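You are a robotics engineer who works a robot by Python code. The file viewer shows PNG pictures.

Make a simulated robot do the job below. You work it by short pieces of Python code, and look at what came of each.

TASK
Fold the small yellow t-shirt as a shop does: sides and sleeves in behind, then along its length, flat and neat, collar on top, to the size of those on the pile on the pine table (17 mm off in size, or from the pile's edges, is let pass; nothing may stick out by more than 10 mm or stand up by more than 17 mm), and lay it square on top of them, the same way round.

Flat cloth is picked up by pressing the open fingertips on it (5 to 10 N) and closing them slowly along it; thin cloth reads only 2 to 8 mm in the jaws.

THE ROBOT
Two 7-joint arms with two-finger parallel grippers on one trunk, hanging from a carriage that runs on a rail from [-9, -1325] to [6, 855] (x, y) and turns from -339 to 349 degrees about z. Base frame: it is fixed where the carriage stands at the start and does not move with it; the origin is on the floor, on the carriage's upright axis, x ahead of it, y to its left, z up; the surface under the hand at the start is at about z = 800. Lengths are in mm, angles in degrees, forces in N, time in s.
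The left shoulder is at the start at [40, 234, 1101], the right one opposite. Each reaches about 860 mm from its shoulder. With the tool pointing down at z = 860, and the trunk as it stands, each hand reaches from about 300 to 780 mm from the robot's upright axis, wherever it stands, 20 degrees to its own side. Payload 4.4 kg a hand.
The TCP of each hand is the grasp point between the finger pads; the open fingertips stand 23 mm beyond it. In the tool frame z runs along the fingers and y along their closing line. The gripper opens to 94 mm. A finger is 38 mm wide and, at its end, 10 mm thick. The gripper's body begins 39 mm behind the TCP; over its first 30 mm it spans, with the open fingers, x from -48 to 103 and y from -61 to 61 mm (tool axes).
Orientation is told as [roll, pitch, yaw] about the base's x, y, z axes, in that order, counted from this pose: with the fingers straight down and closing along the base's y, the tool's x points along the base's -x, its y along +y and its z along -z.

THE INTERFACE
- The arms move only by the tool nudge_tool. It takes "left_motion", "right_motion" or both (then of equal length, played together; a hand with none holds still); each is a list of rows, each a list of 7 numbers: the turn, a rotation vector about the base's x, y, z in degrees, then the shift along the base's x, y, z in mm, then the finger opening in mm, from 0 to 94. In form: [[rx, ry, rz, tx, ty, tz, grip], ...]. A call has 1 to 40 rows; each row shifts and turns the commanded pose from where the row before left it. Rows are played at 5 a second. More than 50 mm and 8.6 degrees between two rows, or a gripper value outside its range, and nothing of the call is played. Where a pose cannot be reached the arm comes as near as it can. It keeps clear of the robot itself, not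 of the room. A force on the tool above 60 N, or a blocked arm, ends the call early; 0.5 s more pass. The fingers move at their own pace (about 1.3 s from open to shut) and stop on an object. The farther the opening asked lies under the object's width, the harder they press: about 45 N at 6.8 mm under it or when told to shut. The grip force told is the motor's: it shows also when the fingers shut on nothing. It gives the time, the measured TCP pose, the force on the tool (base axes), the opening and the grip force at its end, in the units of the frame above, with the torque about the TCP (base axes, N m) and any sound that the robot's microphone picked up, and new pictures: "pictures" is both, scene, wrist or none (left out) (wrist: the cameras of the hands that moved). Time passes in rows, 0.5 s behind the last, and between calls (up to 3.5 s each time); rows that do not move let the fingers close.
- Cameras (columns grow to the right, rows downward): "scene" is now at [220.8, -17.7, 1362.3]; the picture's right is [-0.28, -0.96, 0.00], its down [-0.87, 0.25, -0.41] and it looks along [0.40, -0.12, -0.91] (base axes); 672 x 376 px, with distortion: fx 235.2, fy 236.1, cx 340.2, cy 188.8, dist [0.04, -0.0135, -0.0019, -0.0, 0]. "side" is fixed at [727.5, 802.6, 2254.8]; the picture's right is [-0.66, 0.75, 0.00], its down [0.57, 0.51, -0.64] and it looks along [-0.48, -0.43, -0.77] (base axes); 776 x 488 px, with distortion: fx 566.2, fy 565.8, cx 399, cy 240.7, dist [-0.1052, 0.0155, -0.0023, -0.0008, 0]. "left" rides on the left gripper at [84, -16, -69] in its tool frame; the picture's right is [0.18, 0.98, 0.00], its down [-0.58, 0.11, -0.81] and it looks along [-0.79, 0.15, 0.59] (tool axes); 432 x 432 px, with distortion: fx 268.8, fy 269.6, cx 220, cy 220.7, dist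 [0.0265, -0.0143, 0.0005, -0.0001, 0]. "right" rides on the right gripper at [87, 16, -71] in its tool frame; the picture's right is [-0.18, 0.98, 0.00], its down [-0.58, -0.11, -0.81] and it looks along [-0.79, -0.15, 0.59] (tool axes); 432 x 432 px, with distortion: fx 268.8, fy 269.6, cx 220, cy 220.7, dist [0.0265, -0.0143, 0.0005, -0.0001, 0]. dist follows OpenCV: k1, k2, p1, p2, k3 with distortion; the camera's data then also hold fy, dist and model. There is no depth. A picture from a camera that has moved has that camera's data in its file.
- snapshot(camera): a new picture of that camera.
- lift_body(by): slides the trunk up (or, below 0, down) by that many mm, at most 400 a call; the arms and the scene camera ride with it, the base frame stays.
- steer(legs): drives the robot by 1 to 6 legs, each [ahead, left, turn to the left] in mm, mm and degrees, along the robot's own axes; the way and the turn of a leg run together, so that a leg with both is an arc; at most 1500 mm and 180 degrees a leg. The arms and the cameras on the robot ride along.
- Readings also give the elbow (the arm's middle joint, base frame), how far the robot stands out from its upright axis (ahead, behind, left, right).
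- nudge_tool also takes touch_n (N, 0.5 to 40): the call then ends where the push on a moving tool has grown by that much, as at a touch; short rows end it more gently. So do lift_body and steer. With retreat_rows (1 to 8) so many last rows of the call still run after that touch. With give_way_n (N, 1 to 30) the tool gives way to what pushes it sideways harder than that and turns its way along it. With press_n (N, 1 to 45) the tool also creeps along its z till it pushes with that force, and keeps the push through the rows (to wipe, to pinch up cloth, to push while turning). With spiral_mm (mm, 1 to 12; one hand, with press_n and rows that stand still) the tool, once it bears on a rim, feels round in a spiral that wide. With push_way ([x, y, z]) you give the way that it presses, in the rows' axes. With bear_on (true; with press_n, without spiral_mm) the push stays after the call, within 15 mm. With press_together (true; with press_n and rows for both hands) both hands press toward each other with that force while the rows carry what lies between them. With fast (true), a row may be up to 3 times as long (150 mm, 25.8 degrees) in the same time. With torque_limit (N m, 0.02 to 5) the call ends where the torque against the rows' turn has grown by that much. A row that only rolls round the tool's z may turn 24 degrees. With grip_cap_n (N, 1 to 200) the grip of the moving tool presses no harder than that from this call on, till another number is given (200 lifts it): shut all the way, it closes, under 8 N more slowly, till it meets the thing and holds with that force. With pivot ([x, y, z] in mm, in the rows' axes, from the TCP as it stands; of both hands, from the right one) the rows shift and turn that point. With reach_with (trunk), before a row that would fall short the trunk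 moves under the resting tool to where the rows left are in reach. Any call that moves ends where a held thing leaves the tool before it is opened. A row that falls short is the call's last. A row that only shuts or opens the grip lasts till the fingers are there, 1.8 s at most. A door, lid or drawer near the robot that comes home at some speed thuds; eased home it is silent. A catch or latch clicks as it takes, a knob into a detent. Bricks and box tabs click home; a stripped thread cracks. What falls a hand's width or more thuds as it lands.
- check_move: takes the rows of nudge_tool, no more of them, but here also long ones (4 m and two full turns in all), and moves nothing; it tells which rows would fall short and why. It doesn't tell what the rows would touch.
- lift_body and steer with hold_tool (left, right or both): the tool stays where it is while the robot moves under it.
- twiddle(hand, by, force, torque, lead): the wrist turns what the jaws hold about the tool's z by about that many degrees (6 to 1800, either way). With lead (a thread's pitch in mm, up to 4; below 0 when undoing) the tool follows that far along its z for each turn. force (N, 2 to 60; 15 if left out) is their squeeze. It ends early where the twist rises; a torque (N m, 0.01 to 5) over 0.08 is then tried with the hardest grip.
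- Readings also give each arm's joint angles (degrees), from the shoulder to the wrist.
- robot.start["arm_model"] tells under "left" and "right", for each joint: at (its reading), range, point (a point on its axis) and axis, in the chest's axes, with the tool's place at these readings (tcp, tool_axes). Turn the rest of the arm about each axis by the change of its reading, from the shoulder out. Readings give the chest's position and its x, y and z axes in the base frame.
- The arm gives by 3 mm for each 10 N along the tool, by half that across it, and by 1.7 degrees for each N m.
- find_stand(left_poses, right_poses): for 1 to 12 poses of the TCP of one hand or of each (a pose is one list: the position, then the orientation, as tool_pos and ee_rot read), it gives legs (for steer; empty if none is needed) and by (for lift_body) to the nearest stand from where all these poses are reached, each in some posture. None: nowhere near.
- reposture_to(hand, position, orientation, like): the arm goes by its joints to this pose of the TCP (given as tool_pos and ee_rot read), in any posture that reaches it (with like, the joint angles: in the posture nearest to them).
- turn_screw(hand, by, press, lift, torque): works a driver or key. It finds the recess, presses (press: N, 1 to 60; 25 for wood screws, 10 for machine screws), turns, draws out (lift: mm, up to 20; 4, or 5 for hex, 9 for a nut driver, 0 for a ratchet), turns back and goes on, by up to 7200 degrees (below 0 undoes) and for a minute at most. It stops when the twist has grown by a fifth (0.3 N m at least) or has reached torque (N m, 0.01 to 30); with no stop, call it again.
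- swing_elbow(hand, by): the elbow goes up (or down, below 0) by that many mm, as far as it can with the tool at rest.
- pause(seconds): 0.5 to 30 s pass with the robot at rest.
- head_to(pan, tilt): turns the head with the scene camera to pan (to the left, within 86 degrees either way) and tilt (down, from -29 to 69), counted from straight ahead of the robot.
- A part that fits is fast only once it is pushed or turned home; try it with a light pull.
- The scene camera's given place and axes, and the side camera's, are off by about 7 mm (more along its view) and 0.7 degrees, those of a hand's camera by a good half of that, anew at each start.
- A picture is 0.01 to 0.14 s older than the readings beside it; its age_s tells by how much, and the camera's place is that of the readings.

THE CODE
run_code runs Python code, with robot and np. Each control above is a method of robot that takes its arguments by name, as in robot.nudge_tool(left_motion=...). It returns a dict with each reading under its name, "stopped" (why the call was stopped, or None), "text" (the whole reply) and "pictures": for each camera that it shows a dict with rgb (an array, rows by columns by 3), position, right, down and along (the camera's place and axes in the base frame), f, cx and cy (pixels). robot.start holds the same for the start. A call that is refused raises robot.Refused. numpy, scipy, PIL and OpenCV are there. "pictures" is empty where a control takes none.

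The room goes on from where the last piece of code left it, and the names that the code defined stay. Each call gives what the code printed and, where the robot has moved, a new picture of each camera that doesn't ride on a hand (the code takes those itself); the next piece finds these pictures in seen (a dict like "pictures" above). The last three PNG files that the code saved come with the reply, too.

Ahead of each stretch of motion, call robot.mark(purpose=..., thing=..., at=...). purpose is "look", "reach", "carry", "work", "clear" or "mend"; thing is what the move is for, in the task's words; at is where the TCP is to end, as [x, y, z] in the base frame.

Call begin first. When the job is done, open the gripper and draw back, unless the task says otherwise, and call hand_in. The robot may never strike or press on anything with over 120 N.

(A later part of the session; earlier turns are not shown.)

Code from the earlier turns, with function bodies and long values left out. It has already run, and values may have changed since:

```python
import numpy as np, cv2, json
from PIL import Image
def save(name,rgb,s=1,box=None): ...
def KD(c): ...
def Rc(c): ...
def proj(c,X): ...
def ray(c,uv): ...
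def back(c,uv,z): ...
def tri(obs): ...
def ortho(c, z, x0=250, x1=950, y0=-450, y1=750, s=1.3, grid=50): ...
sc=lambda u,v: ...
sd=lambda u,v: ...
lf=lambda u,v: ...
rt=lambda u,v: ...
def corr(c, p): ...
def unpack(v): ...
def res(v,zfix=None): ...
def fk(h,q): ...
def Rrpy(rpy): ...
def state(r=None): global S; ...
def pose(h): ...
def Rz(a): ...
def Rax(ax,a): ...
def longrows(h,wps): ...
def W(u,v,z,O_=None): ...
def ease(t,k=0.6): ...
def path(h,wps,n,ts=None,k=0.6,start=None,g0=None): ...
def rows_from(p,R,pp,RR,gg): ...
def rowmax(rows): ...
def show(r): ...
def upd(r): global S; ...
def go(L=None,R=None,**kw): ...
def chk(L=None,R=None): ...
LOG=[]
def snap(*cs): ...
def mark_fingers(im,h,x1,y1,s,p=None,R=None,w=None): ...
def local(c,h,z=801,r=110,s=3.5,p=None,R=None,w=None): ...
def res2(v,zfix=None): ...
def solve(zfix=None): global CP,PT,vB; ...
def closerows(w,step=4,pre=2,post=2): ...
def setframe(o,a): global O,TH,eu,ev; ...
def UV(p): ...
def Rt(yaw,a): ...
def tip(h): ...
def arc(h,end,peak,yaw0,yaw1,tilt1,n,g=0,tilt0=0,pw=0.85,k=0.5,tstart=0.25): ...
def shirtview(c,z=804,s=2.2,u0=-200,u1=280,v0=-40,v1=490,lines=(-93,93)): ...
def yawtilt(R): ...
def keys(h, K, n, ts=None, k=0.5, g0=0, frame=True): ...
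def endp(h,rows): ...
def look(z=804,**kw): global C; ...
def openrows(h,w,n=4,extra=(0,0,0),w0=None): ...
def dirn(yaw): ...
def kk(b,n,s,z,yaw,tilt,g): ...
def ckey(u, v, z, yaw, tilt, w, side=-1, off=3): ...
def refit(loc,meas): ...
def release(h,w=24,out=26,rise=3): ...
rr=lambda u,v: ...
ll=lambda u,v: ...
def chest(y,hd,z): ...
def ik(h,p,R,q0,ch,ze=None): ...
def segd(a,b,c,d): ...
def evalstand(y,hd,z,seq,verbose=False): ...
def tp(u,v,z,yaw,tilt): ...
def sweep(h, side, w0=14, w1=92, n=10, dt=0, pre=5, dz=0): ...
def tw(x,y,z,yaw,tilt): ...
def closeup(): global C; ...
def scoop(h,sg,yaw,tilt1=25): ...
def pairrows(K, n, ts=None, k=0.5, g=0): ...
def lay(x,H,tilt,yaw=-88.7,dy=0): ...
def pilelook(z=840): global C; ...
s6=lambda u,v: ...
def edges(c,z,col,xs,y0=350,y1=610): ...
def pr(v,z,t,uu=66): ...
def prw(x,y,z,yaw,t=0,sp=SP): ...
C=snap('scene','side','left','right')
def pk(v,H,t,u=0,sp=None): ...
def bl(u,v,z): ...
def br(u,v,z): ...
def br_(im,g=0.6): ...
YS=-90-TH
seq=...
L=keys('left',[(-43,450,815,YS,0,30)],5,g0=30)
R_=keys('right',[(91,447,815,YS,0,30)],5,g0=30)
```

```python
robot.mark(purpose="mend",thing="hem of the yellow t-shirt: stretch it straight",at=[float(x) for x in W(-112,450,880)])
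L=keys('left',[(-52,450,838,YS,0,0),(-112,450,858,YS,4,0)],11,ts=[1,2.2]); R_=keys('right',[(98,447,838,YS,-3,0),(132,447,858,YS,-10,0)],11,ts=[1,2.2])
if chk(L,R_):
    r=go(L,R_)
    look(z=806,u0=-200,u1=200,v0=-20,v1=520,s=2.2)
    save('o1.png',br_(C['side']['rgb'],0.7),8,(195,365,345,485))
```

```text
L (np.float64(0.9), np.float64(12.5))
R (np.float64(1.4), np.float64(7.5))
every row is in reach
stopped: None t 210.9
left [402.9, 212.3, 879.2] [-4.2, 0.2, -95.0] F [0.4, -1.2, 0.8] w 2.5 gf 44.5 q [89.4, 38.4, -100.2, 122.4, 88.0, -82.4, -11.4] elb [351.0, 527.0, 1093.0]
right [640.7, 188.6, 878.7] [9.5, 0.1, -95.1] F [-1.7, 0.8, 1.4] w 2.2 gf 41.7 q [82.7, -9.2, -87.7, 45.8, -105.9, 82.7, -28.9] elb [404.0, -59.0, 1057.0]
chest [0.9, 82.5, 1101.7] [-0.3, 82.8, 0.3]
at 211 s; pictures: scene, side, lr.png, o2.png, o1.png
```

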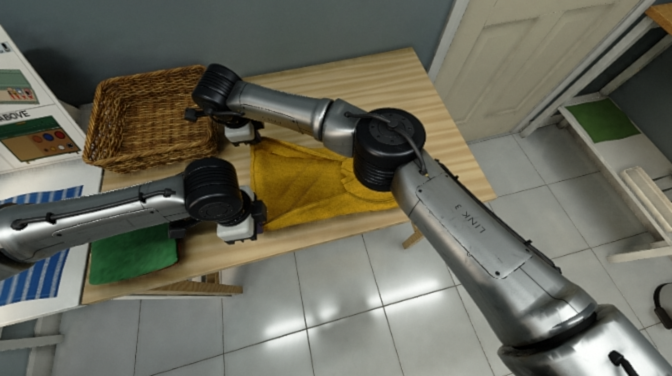

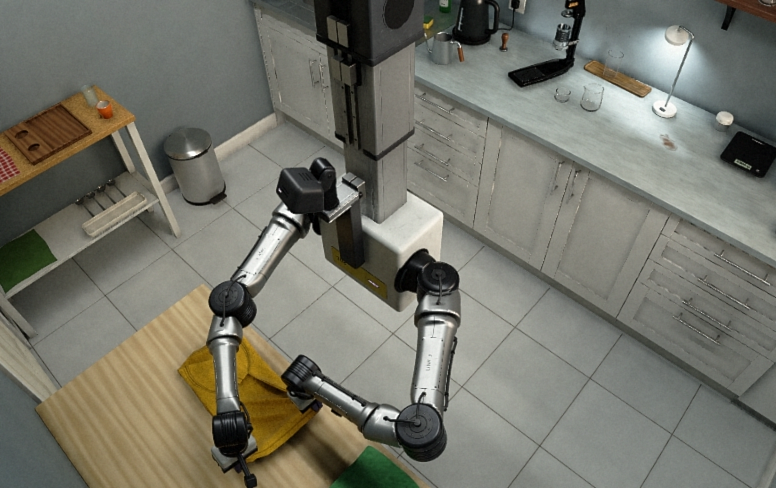

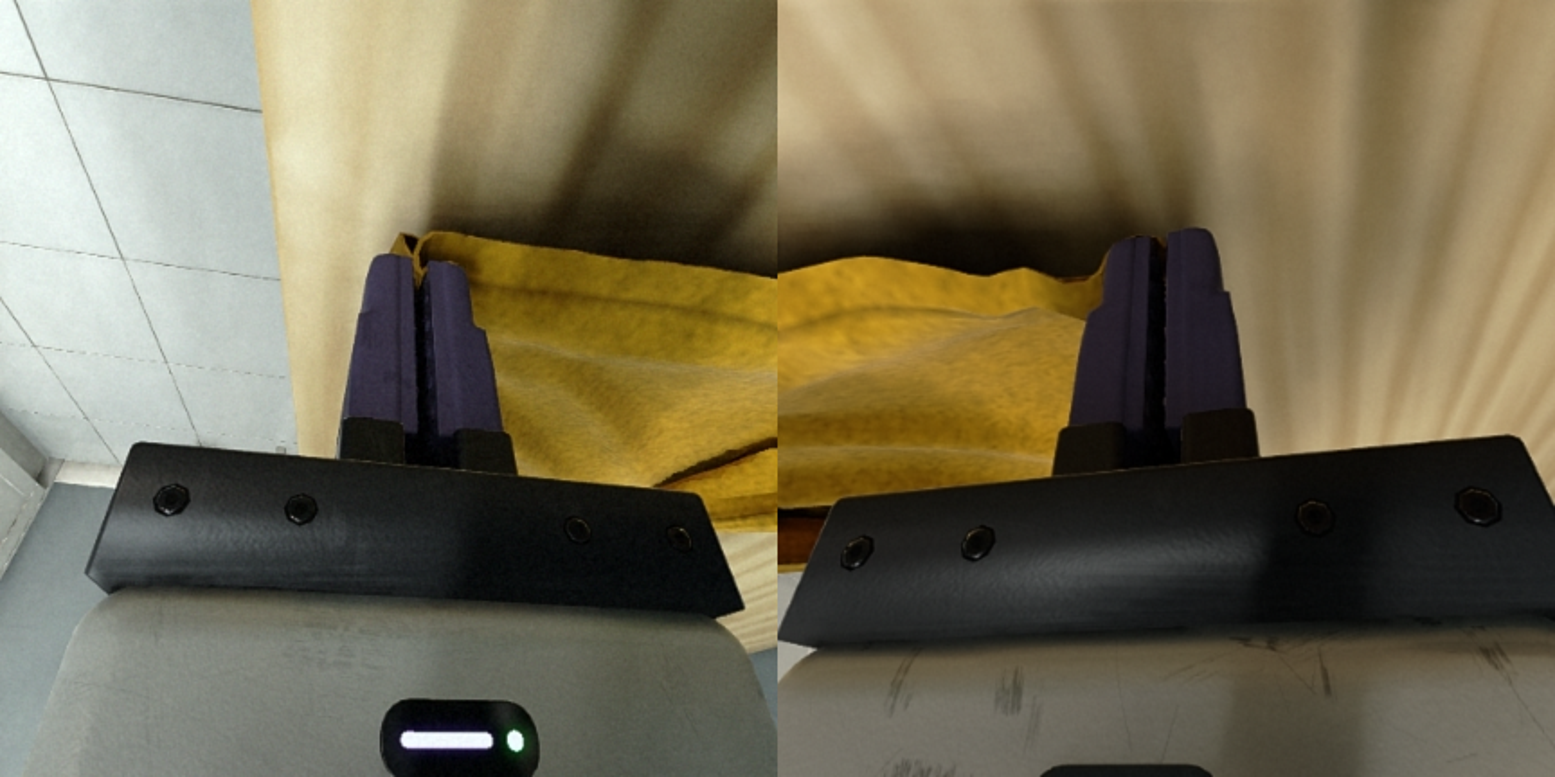

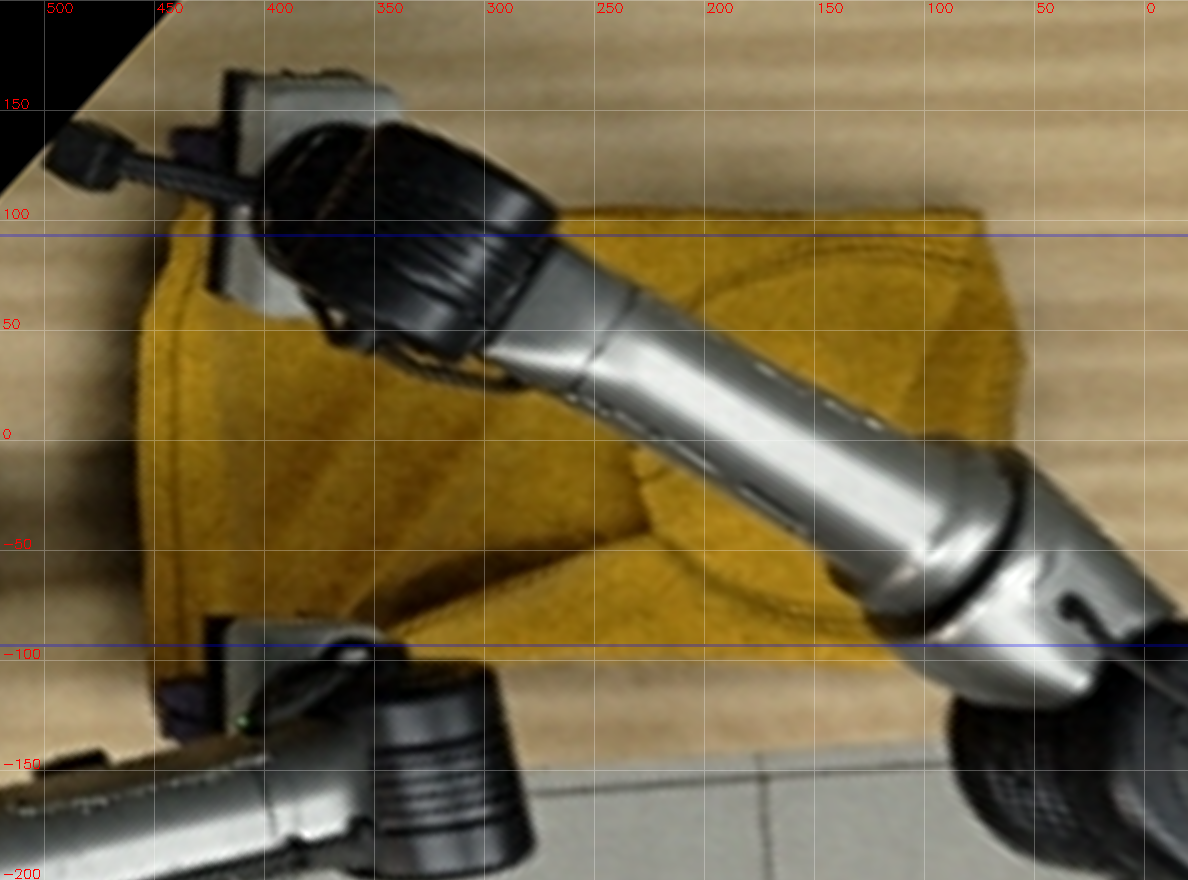

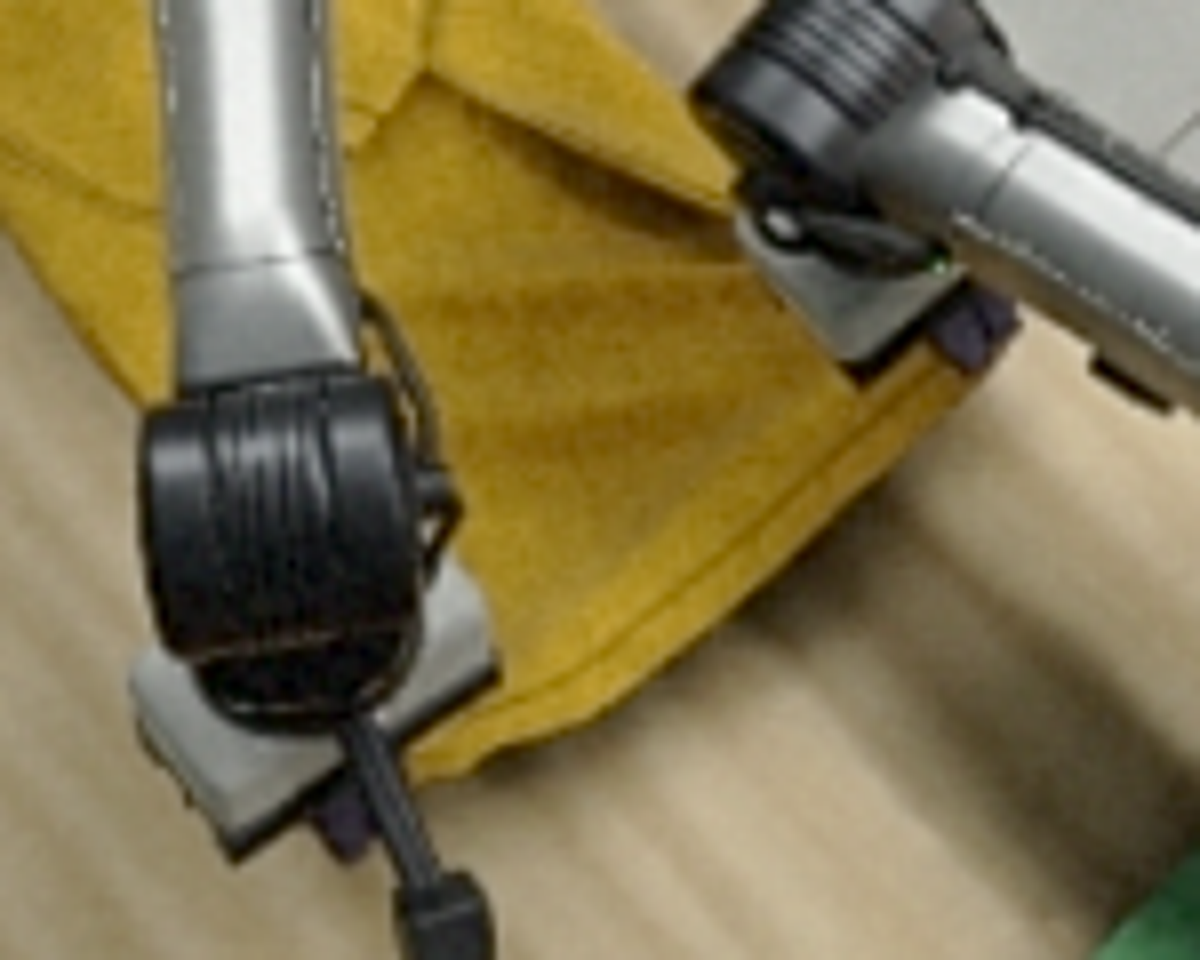

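```python
L=keys('left',[(-132,450,852,YS,5,0)],5); R_=keys('right',[(139,445,852,YS,-11,0)],5)
if chk(L,R_):
    r=go(L,R_)
    look(z=806,u0=-200,u1=200,v0=-20,v1=520,s=2.2)
    save('o1.png',np.hstack([br_(C['left']['rgb'][90:230,200:432],0.7),br_(C['right']['rgb'][90:230,0:232],0.55)]),4)
```

```text
L (np.float64(0.2), np.float64(4.8))
R (np.float64(0.4), np.float64(2.2))
every row is in reach
stopped: None t 212.6
left [385.4, 214.6, 874.5] [-4.9, -0.1, -94.9] F [-0.4, -0.7, -0.2] w 2.5 gf 44.9 q [89.8, 39.2, -101.5, 125.3, 88.0, -81.3, -9.3] elb [348.0, 532.0, 1092.0]
right [647.6, 186.5, 874.1] [11.0, -0.2, -95.0] F [-2.1, 1.2, 1.3] w 2.2 gf 42.4 q [82.7, -9.6, -88.3, 44.4, -106.8, 81.6, -29.6] elb [403.0, -56.0, 1055.0]
chest [0.8, 82.8, 1099.9] [-0.3, 82.8, 0.3]
at 213 s; pictures: scene, side, lr.png, o2.png, o1.png
```

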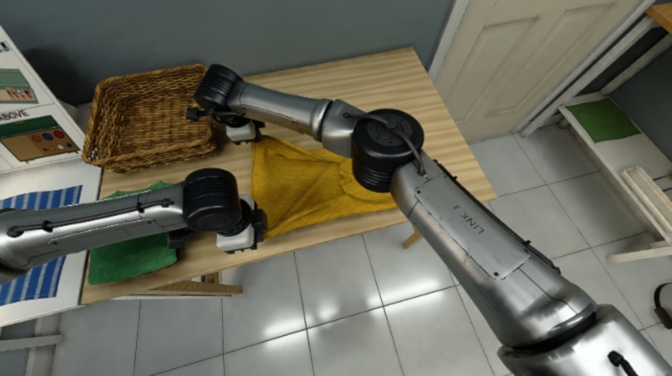

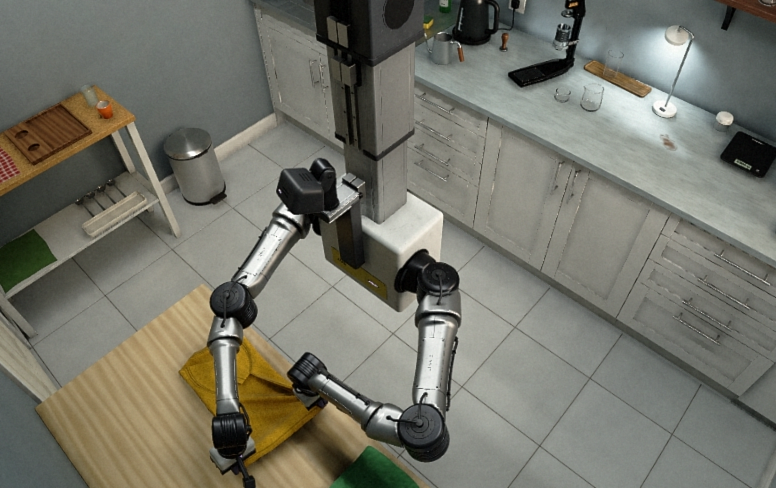

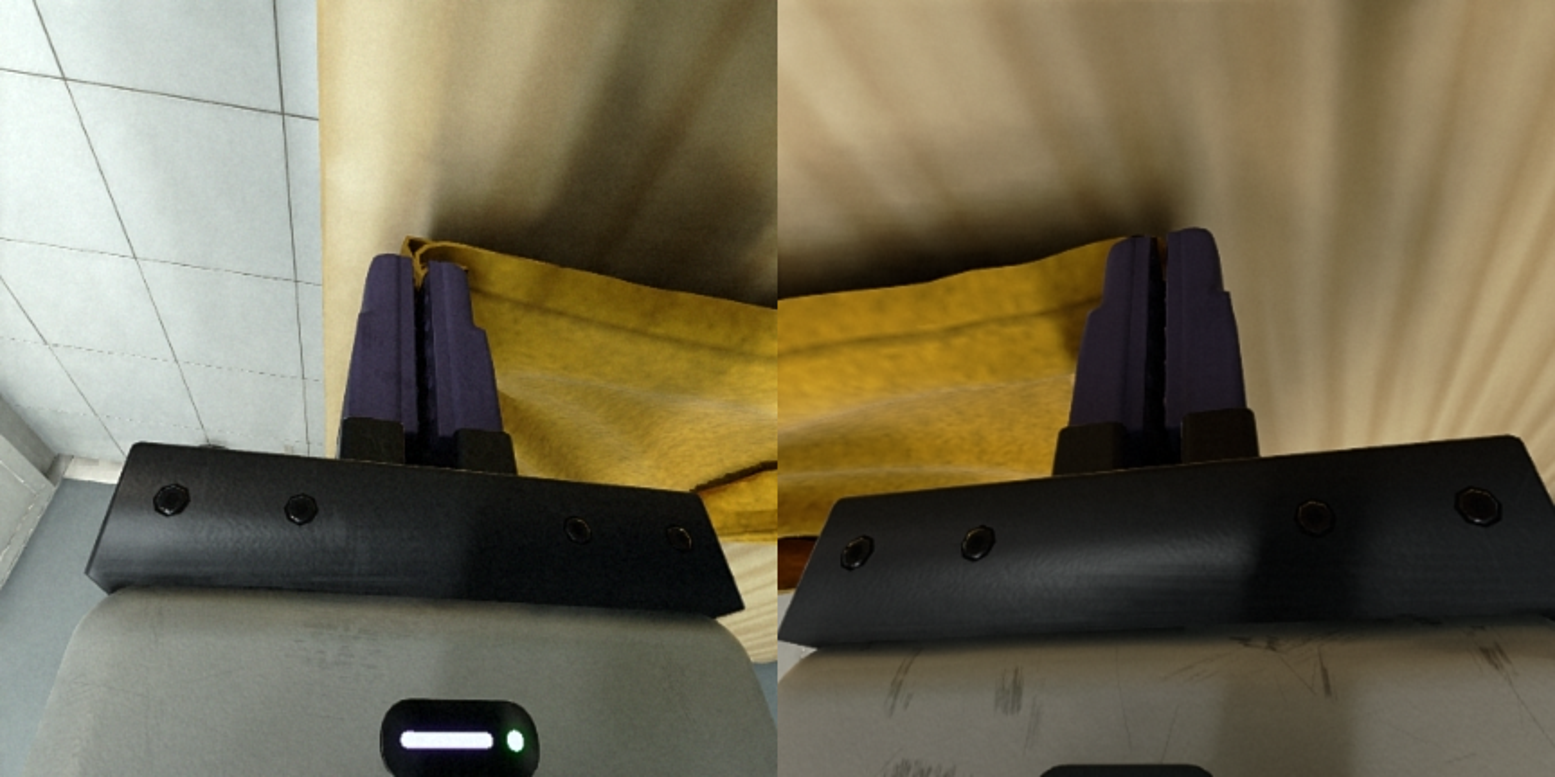

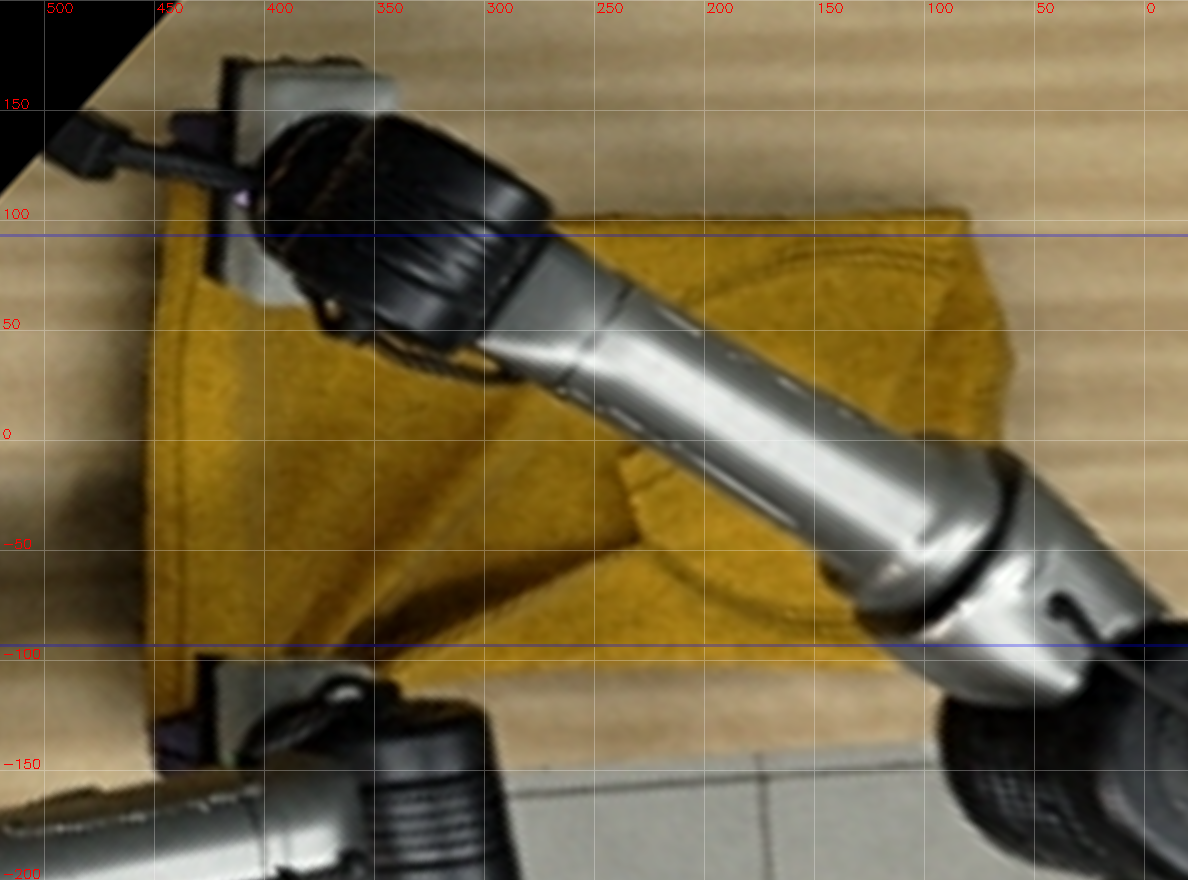

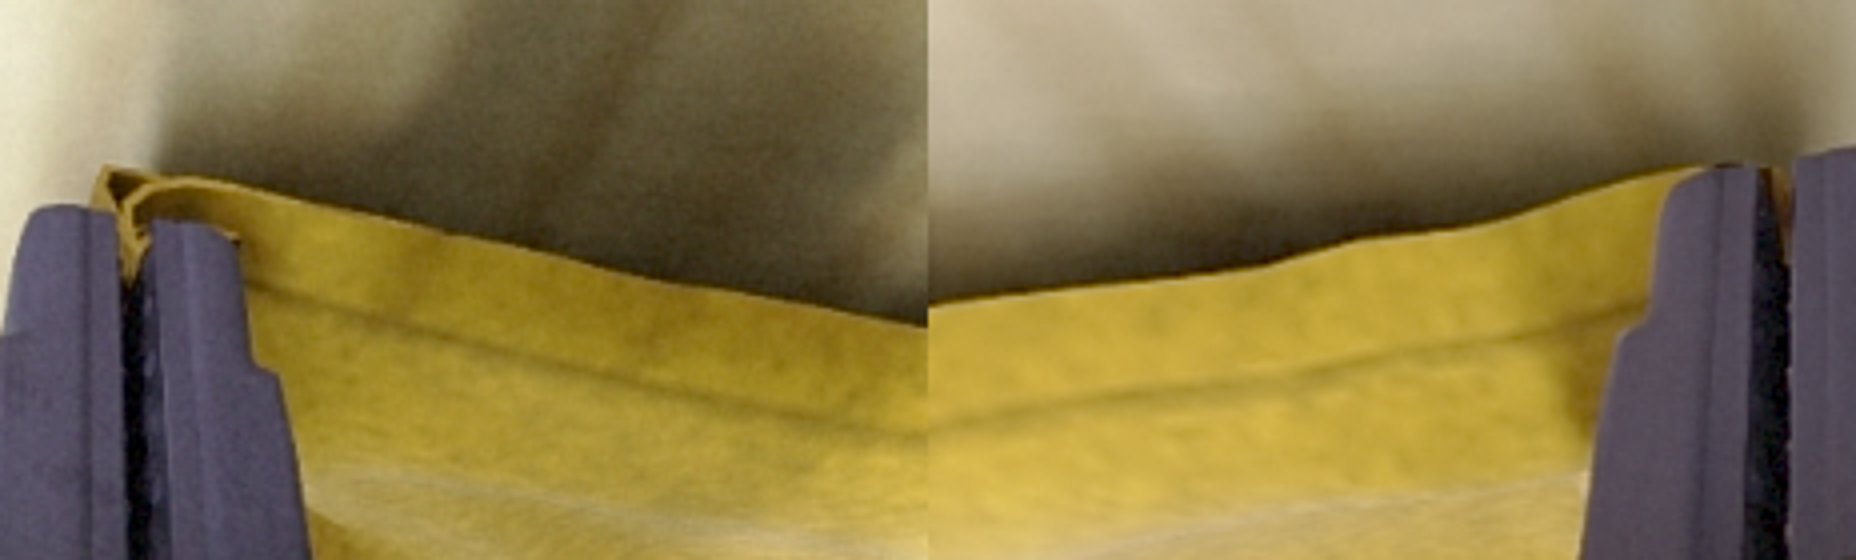

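```python
old=[l for l in LOG if 'scene' in l]
print(len(old),[np.round(l['scene']['position']) for l in old[-22:]])
ims=[]
for i in (-1,-14,-16):
    c=old[i]['scene']; ims.append(ortho(c,890,560,900,200,480,2.0,25))
Image.fromarray(np.hstack(ims)).save('o1.png')
```

```text
49 [array([ 222.,   10., 1361.]), array([ 207.,  650., 1361.]), array([ 207.,  651., 1361.]), array([ 207.,  650., 1362.]), array([ 208.,  650., 1367.]), array([ 208.,  650., 1367.]), array([ 207.,  650., 1367.]), array([ 222.,  -75., 1367.]), array([ 222.,  -76., 1368.]), array([ 222.,  -76., 1367.]), array([ 222.,  -76., 1367.]), array([ 222.,  -76., 1365.]), array([ 223.,   65., 1365.]), array([ 223.,   65., 1366.]), array([ 223.,   65., 1365.]), array([ 223.,   65., 1366.]), array([ 223.,   65., 1366.]), array([ 223.,   65., 1366.]), array([ 223.,   65., 1366.]), array([ 223.,   66., 1366.]), array([ 223.,   65., 1366.]), array([ 223.,   65., 1364.])]
at 213 s; pictures: o1.png
```

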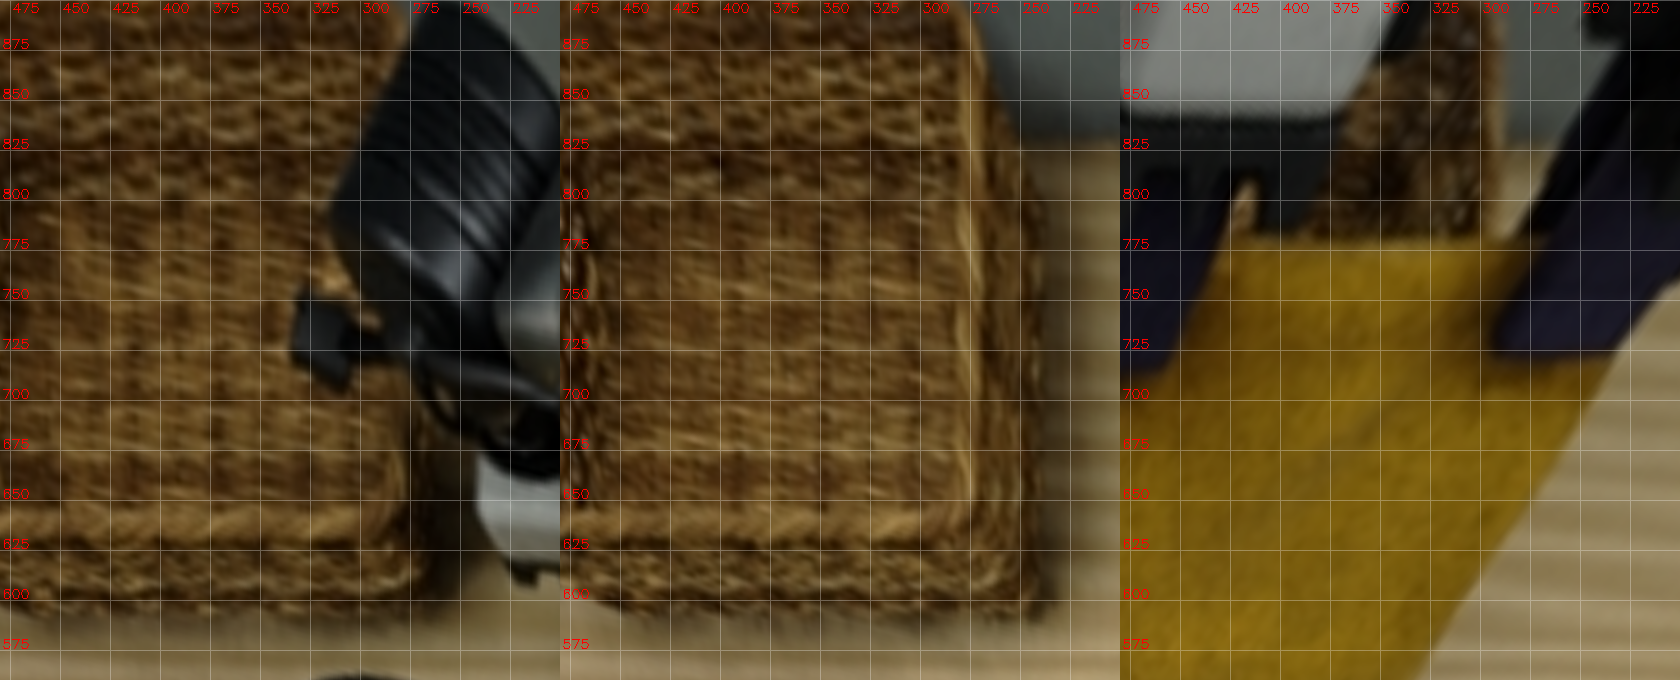

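```python
L=keys('left',[(-122,448,820,YS,5,0)],5); R_=keys('right',[(147,438,826,YS,-8,0)],5)
if chk(L,R_):
    r=go(L,R_)
    robot.mark(purpose="mend",thing="far sleeve of the yellow t-shirt",at=[float(x) for x in W(5,178,895)])
    R_=keys('right',[(149,438,827,YS,-8,14),(151,438,829,YS,-8,28),(148,430,862,YS,-6,30),(90,320,890,YS-12,0,30),(10,185,872,-125,0,30)],22,ts=[0.6,1.2,2,3.2,4.6],k=0.2)
    if chk(None,R_):
        r=go(None,R_)
        look(z=806,u0=-200,u1=200,v0=-20,v1=520,s=2.2)
```

```text
L (np.float64(0.1), np.float64(8.4))
R (np.float64(0.8), np.float64(7.1))
every row is in reach
stopped: None t 214.8
left [394.1, 211.7, 842.9] [-4.9, -0.1, -94.9] F [1.2, -0.3, 2.0] w 2.5 gf 45.4 q [86.5, 38.0, -103.0, 122.2, 84.3, -79.4, -10.5] elb [351.0, 525.0, 1074.0]
right [657.1, 178.4, 849.3] [8.3, 0.1, -95.1] F [-0.6, 0.5, 1.5] w 2.2 gf 41.9 q [80.7, -11.6, -87.9, 36.8, -105.4, 80.1, -35.1] elb [398.0, -44.0, 1043.0]
chest [0.8, 82.7, 1099.9] [-0.3, 82.8, 0.3]
R (np.float64(3.3), np.float64(30.0))
every row is in reach
stopped: None t 220.0
left [394.2, 212.5, 843.0] [-5.0, -0.1, -94.9] F [1.0, -0.8, 2.0] w 2.5 gf 45.3 q [86.5, 38.0, -103.0, 122.2, 84.4, -79.5, -10.6] elb [351.0, 526.0, 1074.0]
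right [501.2, -61.5, 895.3] [-0.2, -0.1, -125.0] F [1.1, 0.5, 0.7] w 31.3 gf 0.2 q [78.7, 37.6, -82.1, 106.6, -98.1, 93.4, 13.6] elb [354.0, -353.0, 1042.0]
chest [1.0, 83.0, 1099.9] [-0.3, 82.8, 0.3]
at 220 s; pictures: scene, side, lr.png, o1.png, o2.png
```

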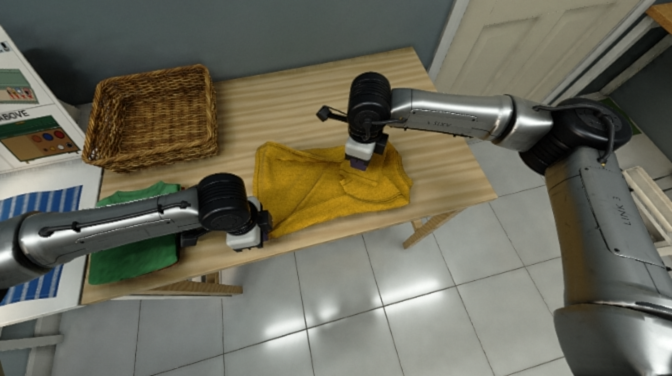

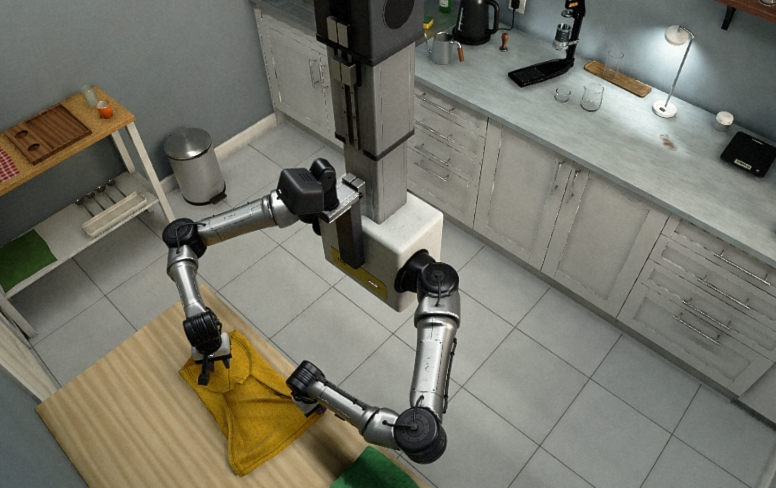

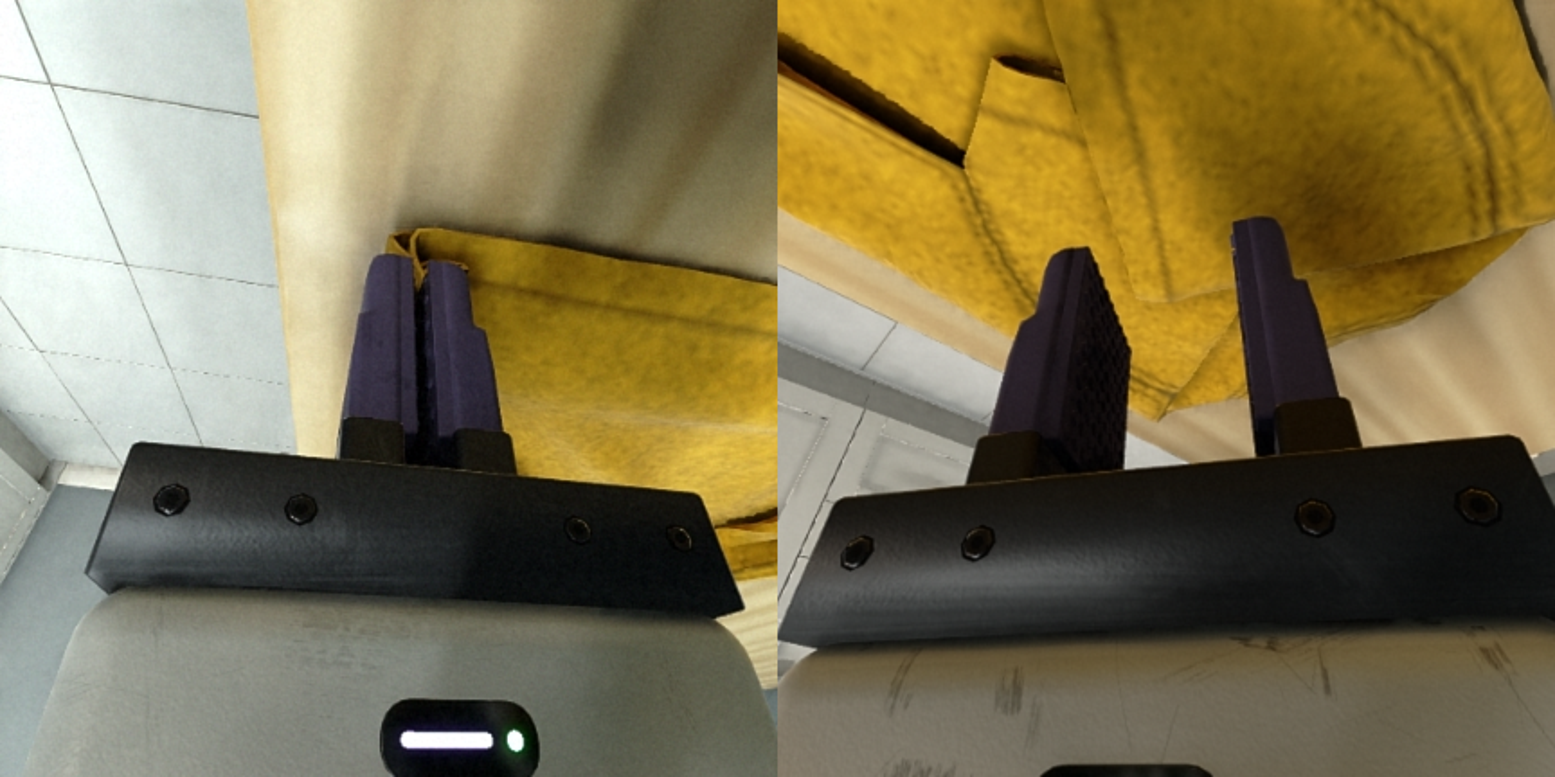

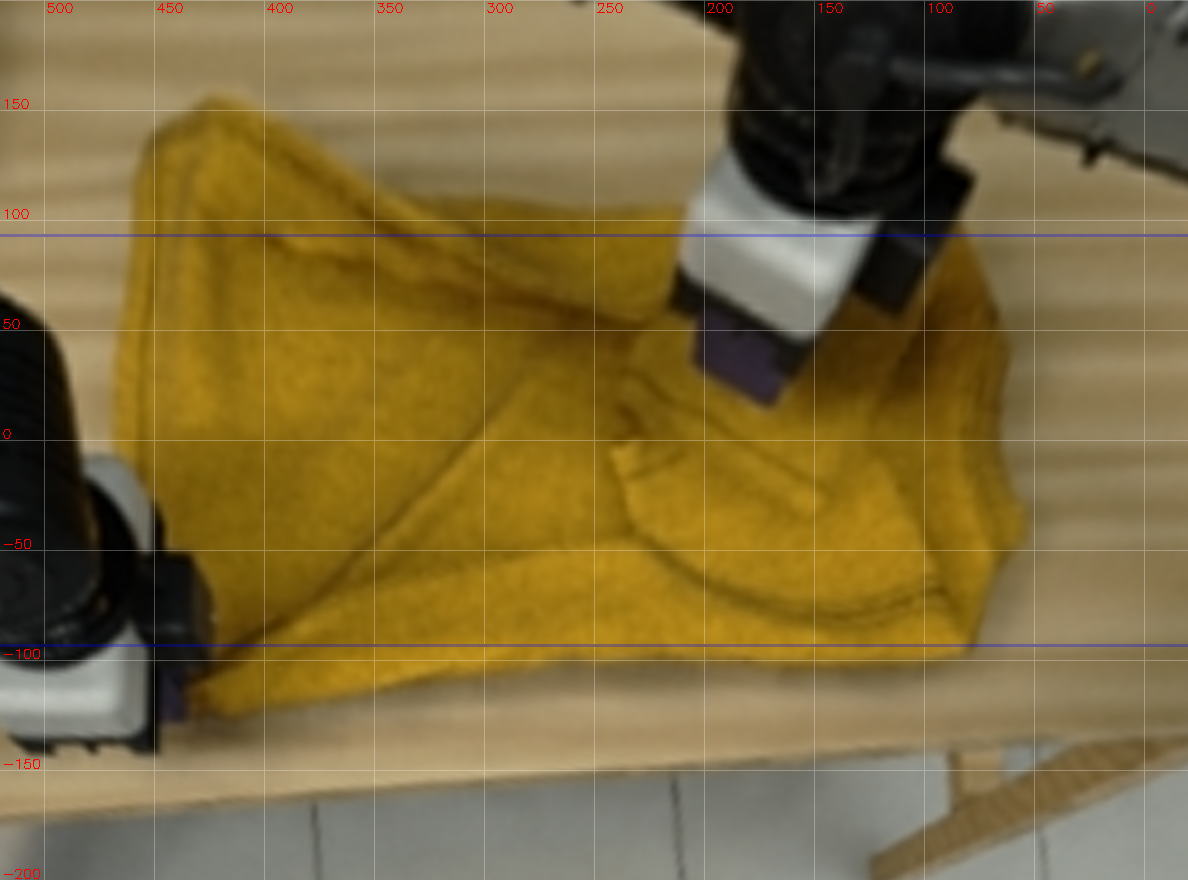

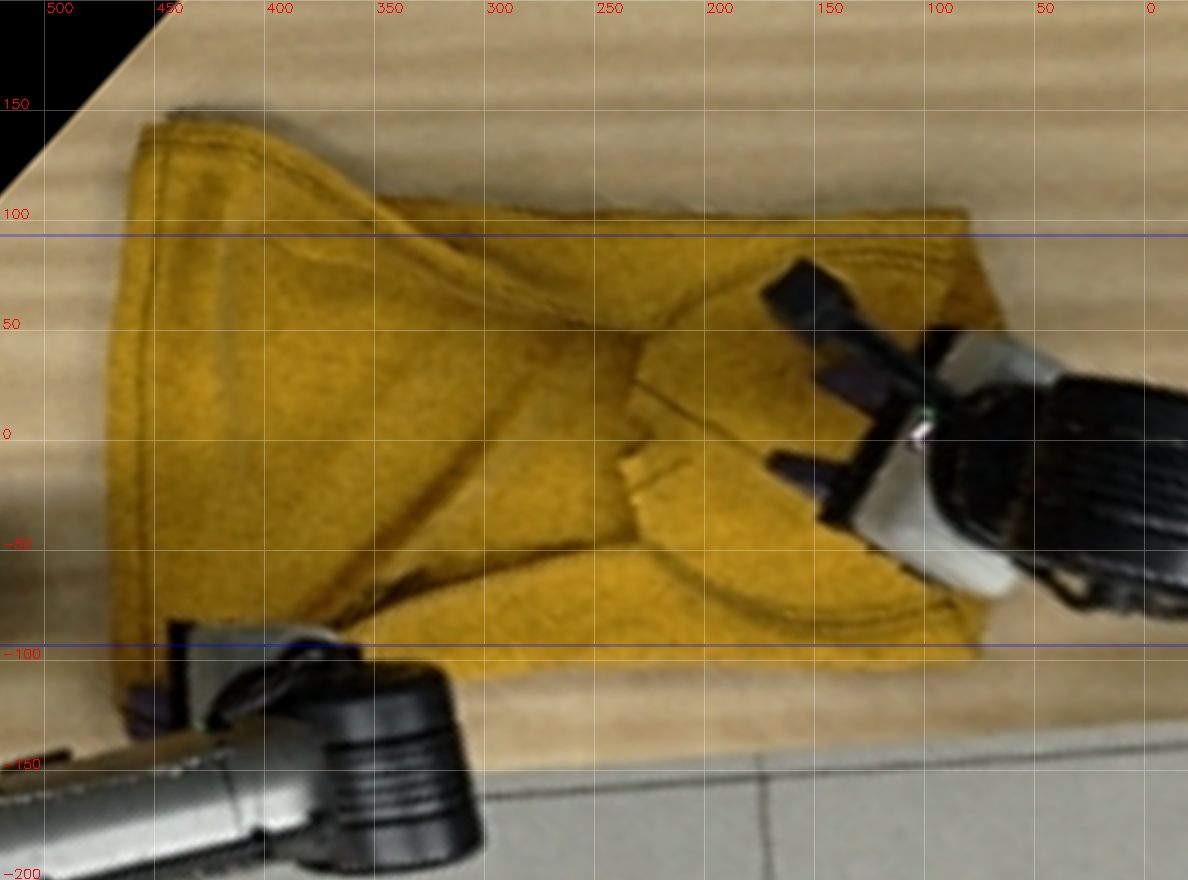

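```python
ims=[shirtview(C[c],811,s=3.8,u0=-130,u1=130,v0=30,v1=270) for c in('right','scene')]
Image.fromarray(br_(np.hstack(ims),0.75)).save('o1.png')
for z in (808,813):
    print(z,'cuff',br(1045,5,z),br(1090,160,z),br(1138,301,z),'near cuff bottom',br(995,57,z),'near armpit',br(964,163,z))
```

```text
808 cuff [ 11.  237.8] [-11.1 203.3] [-42.2 149.1] near cuff bottom [ -9.1 239.7] near armpit [-43.3 229.6]
813 cuff [ 12.7 238.1] [ -8.7 204.7] [-38.8 152.3] near cuff bottom [ -6.7 240. ] near armpit [-39.9 230.2]
at 220 s; pictures: o1.png
```

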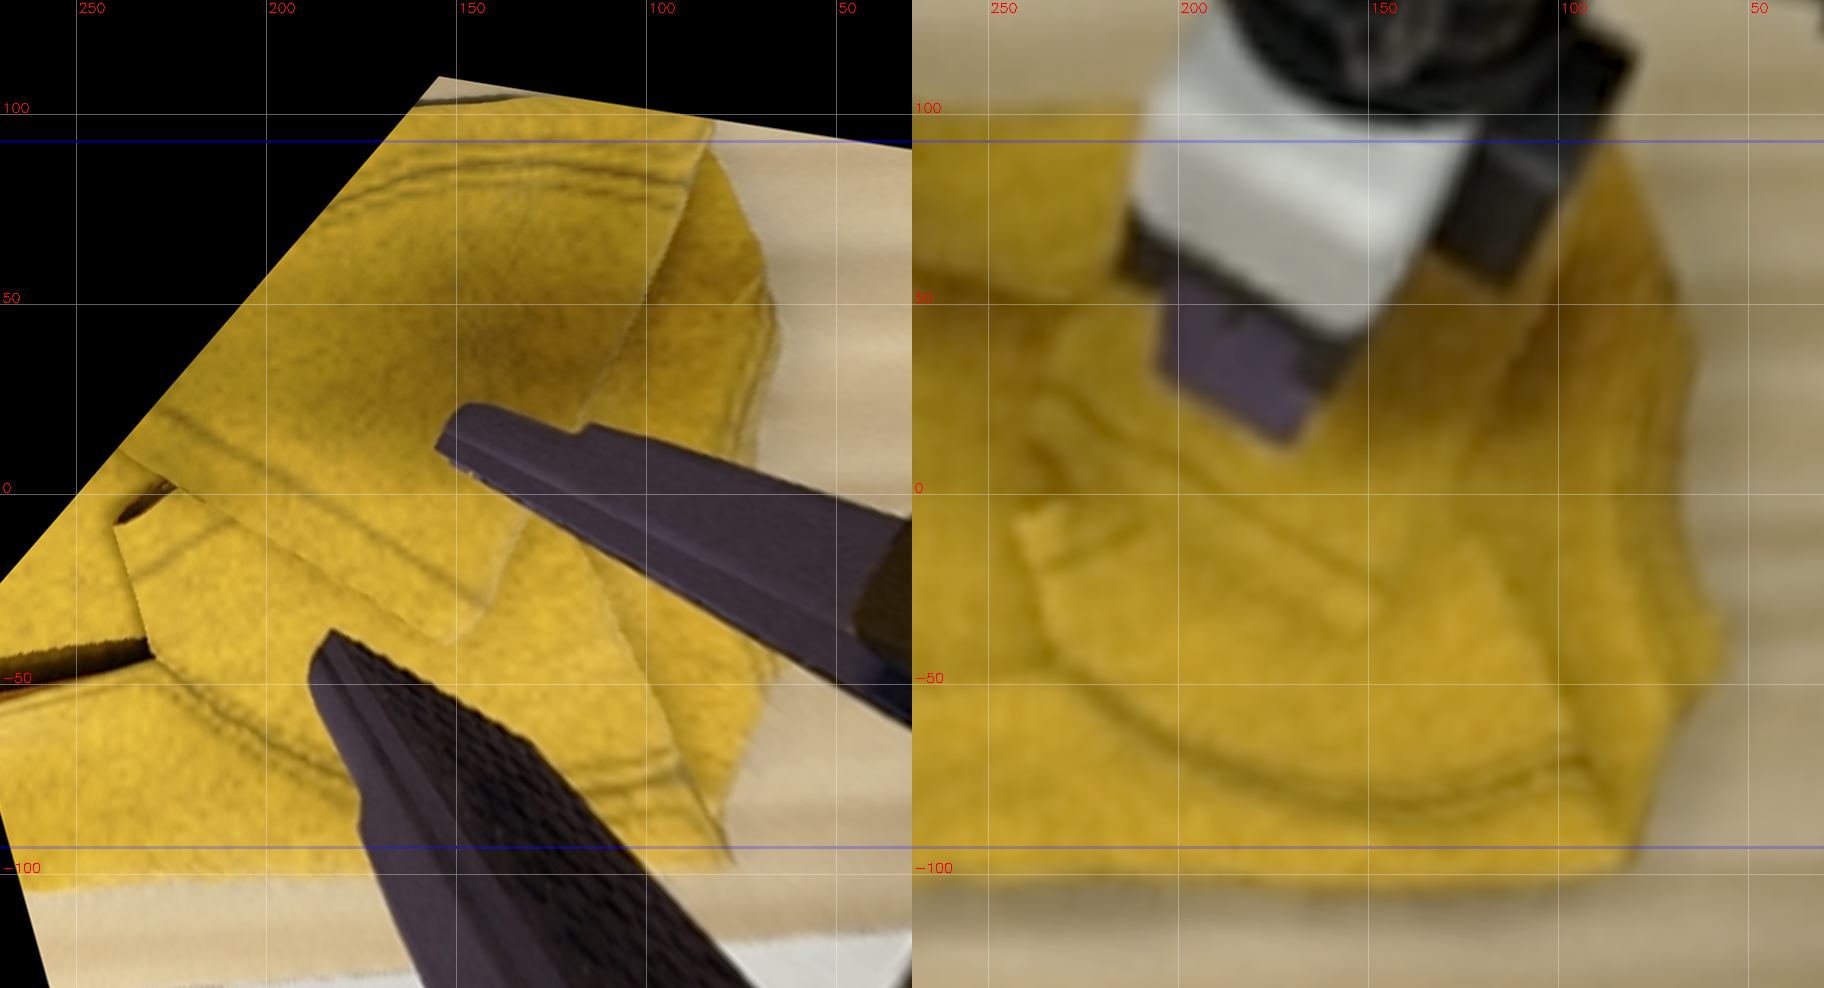

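```python
n_=np.array([0.858,-0.513]); q=np.array([-14,194.5])+n_*20
R_=keys('right',[(q[0],q[1],815,-126,0,32)],6,g0=31)
if chk(None,R_):
    r=go(None,R_)
    c=closerows(32,pre=6); r=go(None,c,press_n=7)
    closeup()
```

```text
R (np.float64(0.2), np.float64(12.0))
every row is in reach
stopped: None t 221.8
left [394.0, 212.1, 842.9] [-5.0, -0.1, -94.9] F [1.1, -0.7, 1.8] w 2.5 gf 45.0 q [86.5, 38.0, -103.0, 122.2, 84.4, -79.4, -10.6] elb [351.0, 526.0, 1074.0]
right [494.2, -61.4, 837.5] [0.3, 0.0, -126.0] F [0.9, 0.3, 0.7] w 31.3 gf 0.1 q [73.6, 37.5, -84.9, 106.4, -104.2, 88.9, 14.8] elb [347.0, -353.0, 1013.0]
chest [0.9, 82.8, 1099.9] [-0.3, 82.8, 0.3]
stopped: None t 227.0
left [394.6, 212.1, 843.1] [-4.9, -0.1, -94.9] F [0.8, -0.7, 1.6] w 2.5 gf 45.2 q [86.5, 38.0, -103.0, 122.2, 84.4, -79.4, -10.6] elb [351.0, 526.0, 1074.0]
right [495.1, -61.4, 829.9] [0.0, 0.1, -125.7] F [2.0, -0.3, 6.4] w 3.1 gf 45.4 q [72.8, 37.4, -85.1, 105.8, -104.6, 88.2, 14.1] elb [346.0, -353.0, 1009.0]
chest [1.3, 82.7, 1099.9] [-0.3, 82.8, 0.3]
left [-120.65203012  448.31183748] 820.0773220992756
right [  2.70944254 185.47903519] 806.9000350309943
at 227 s; pictures: scene, side, lr.png
```

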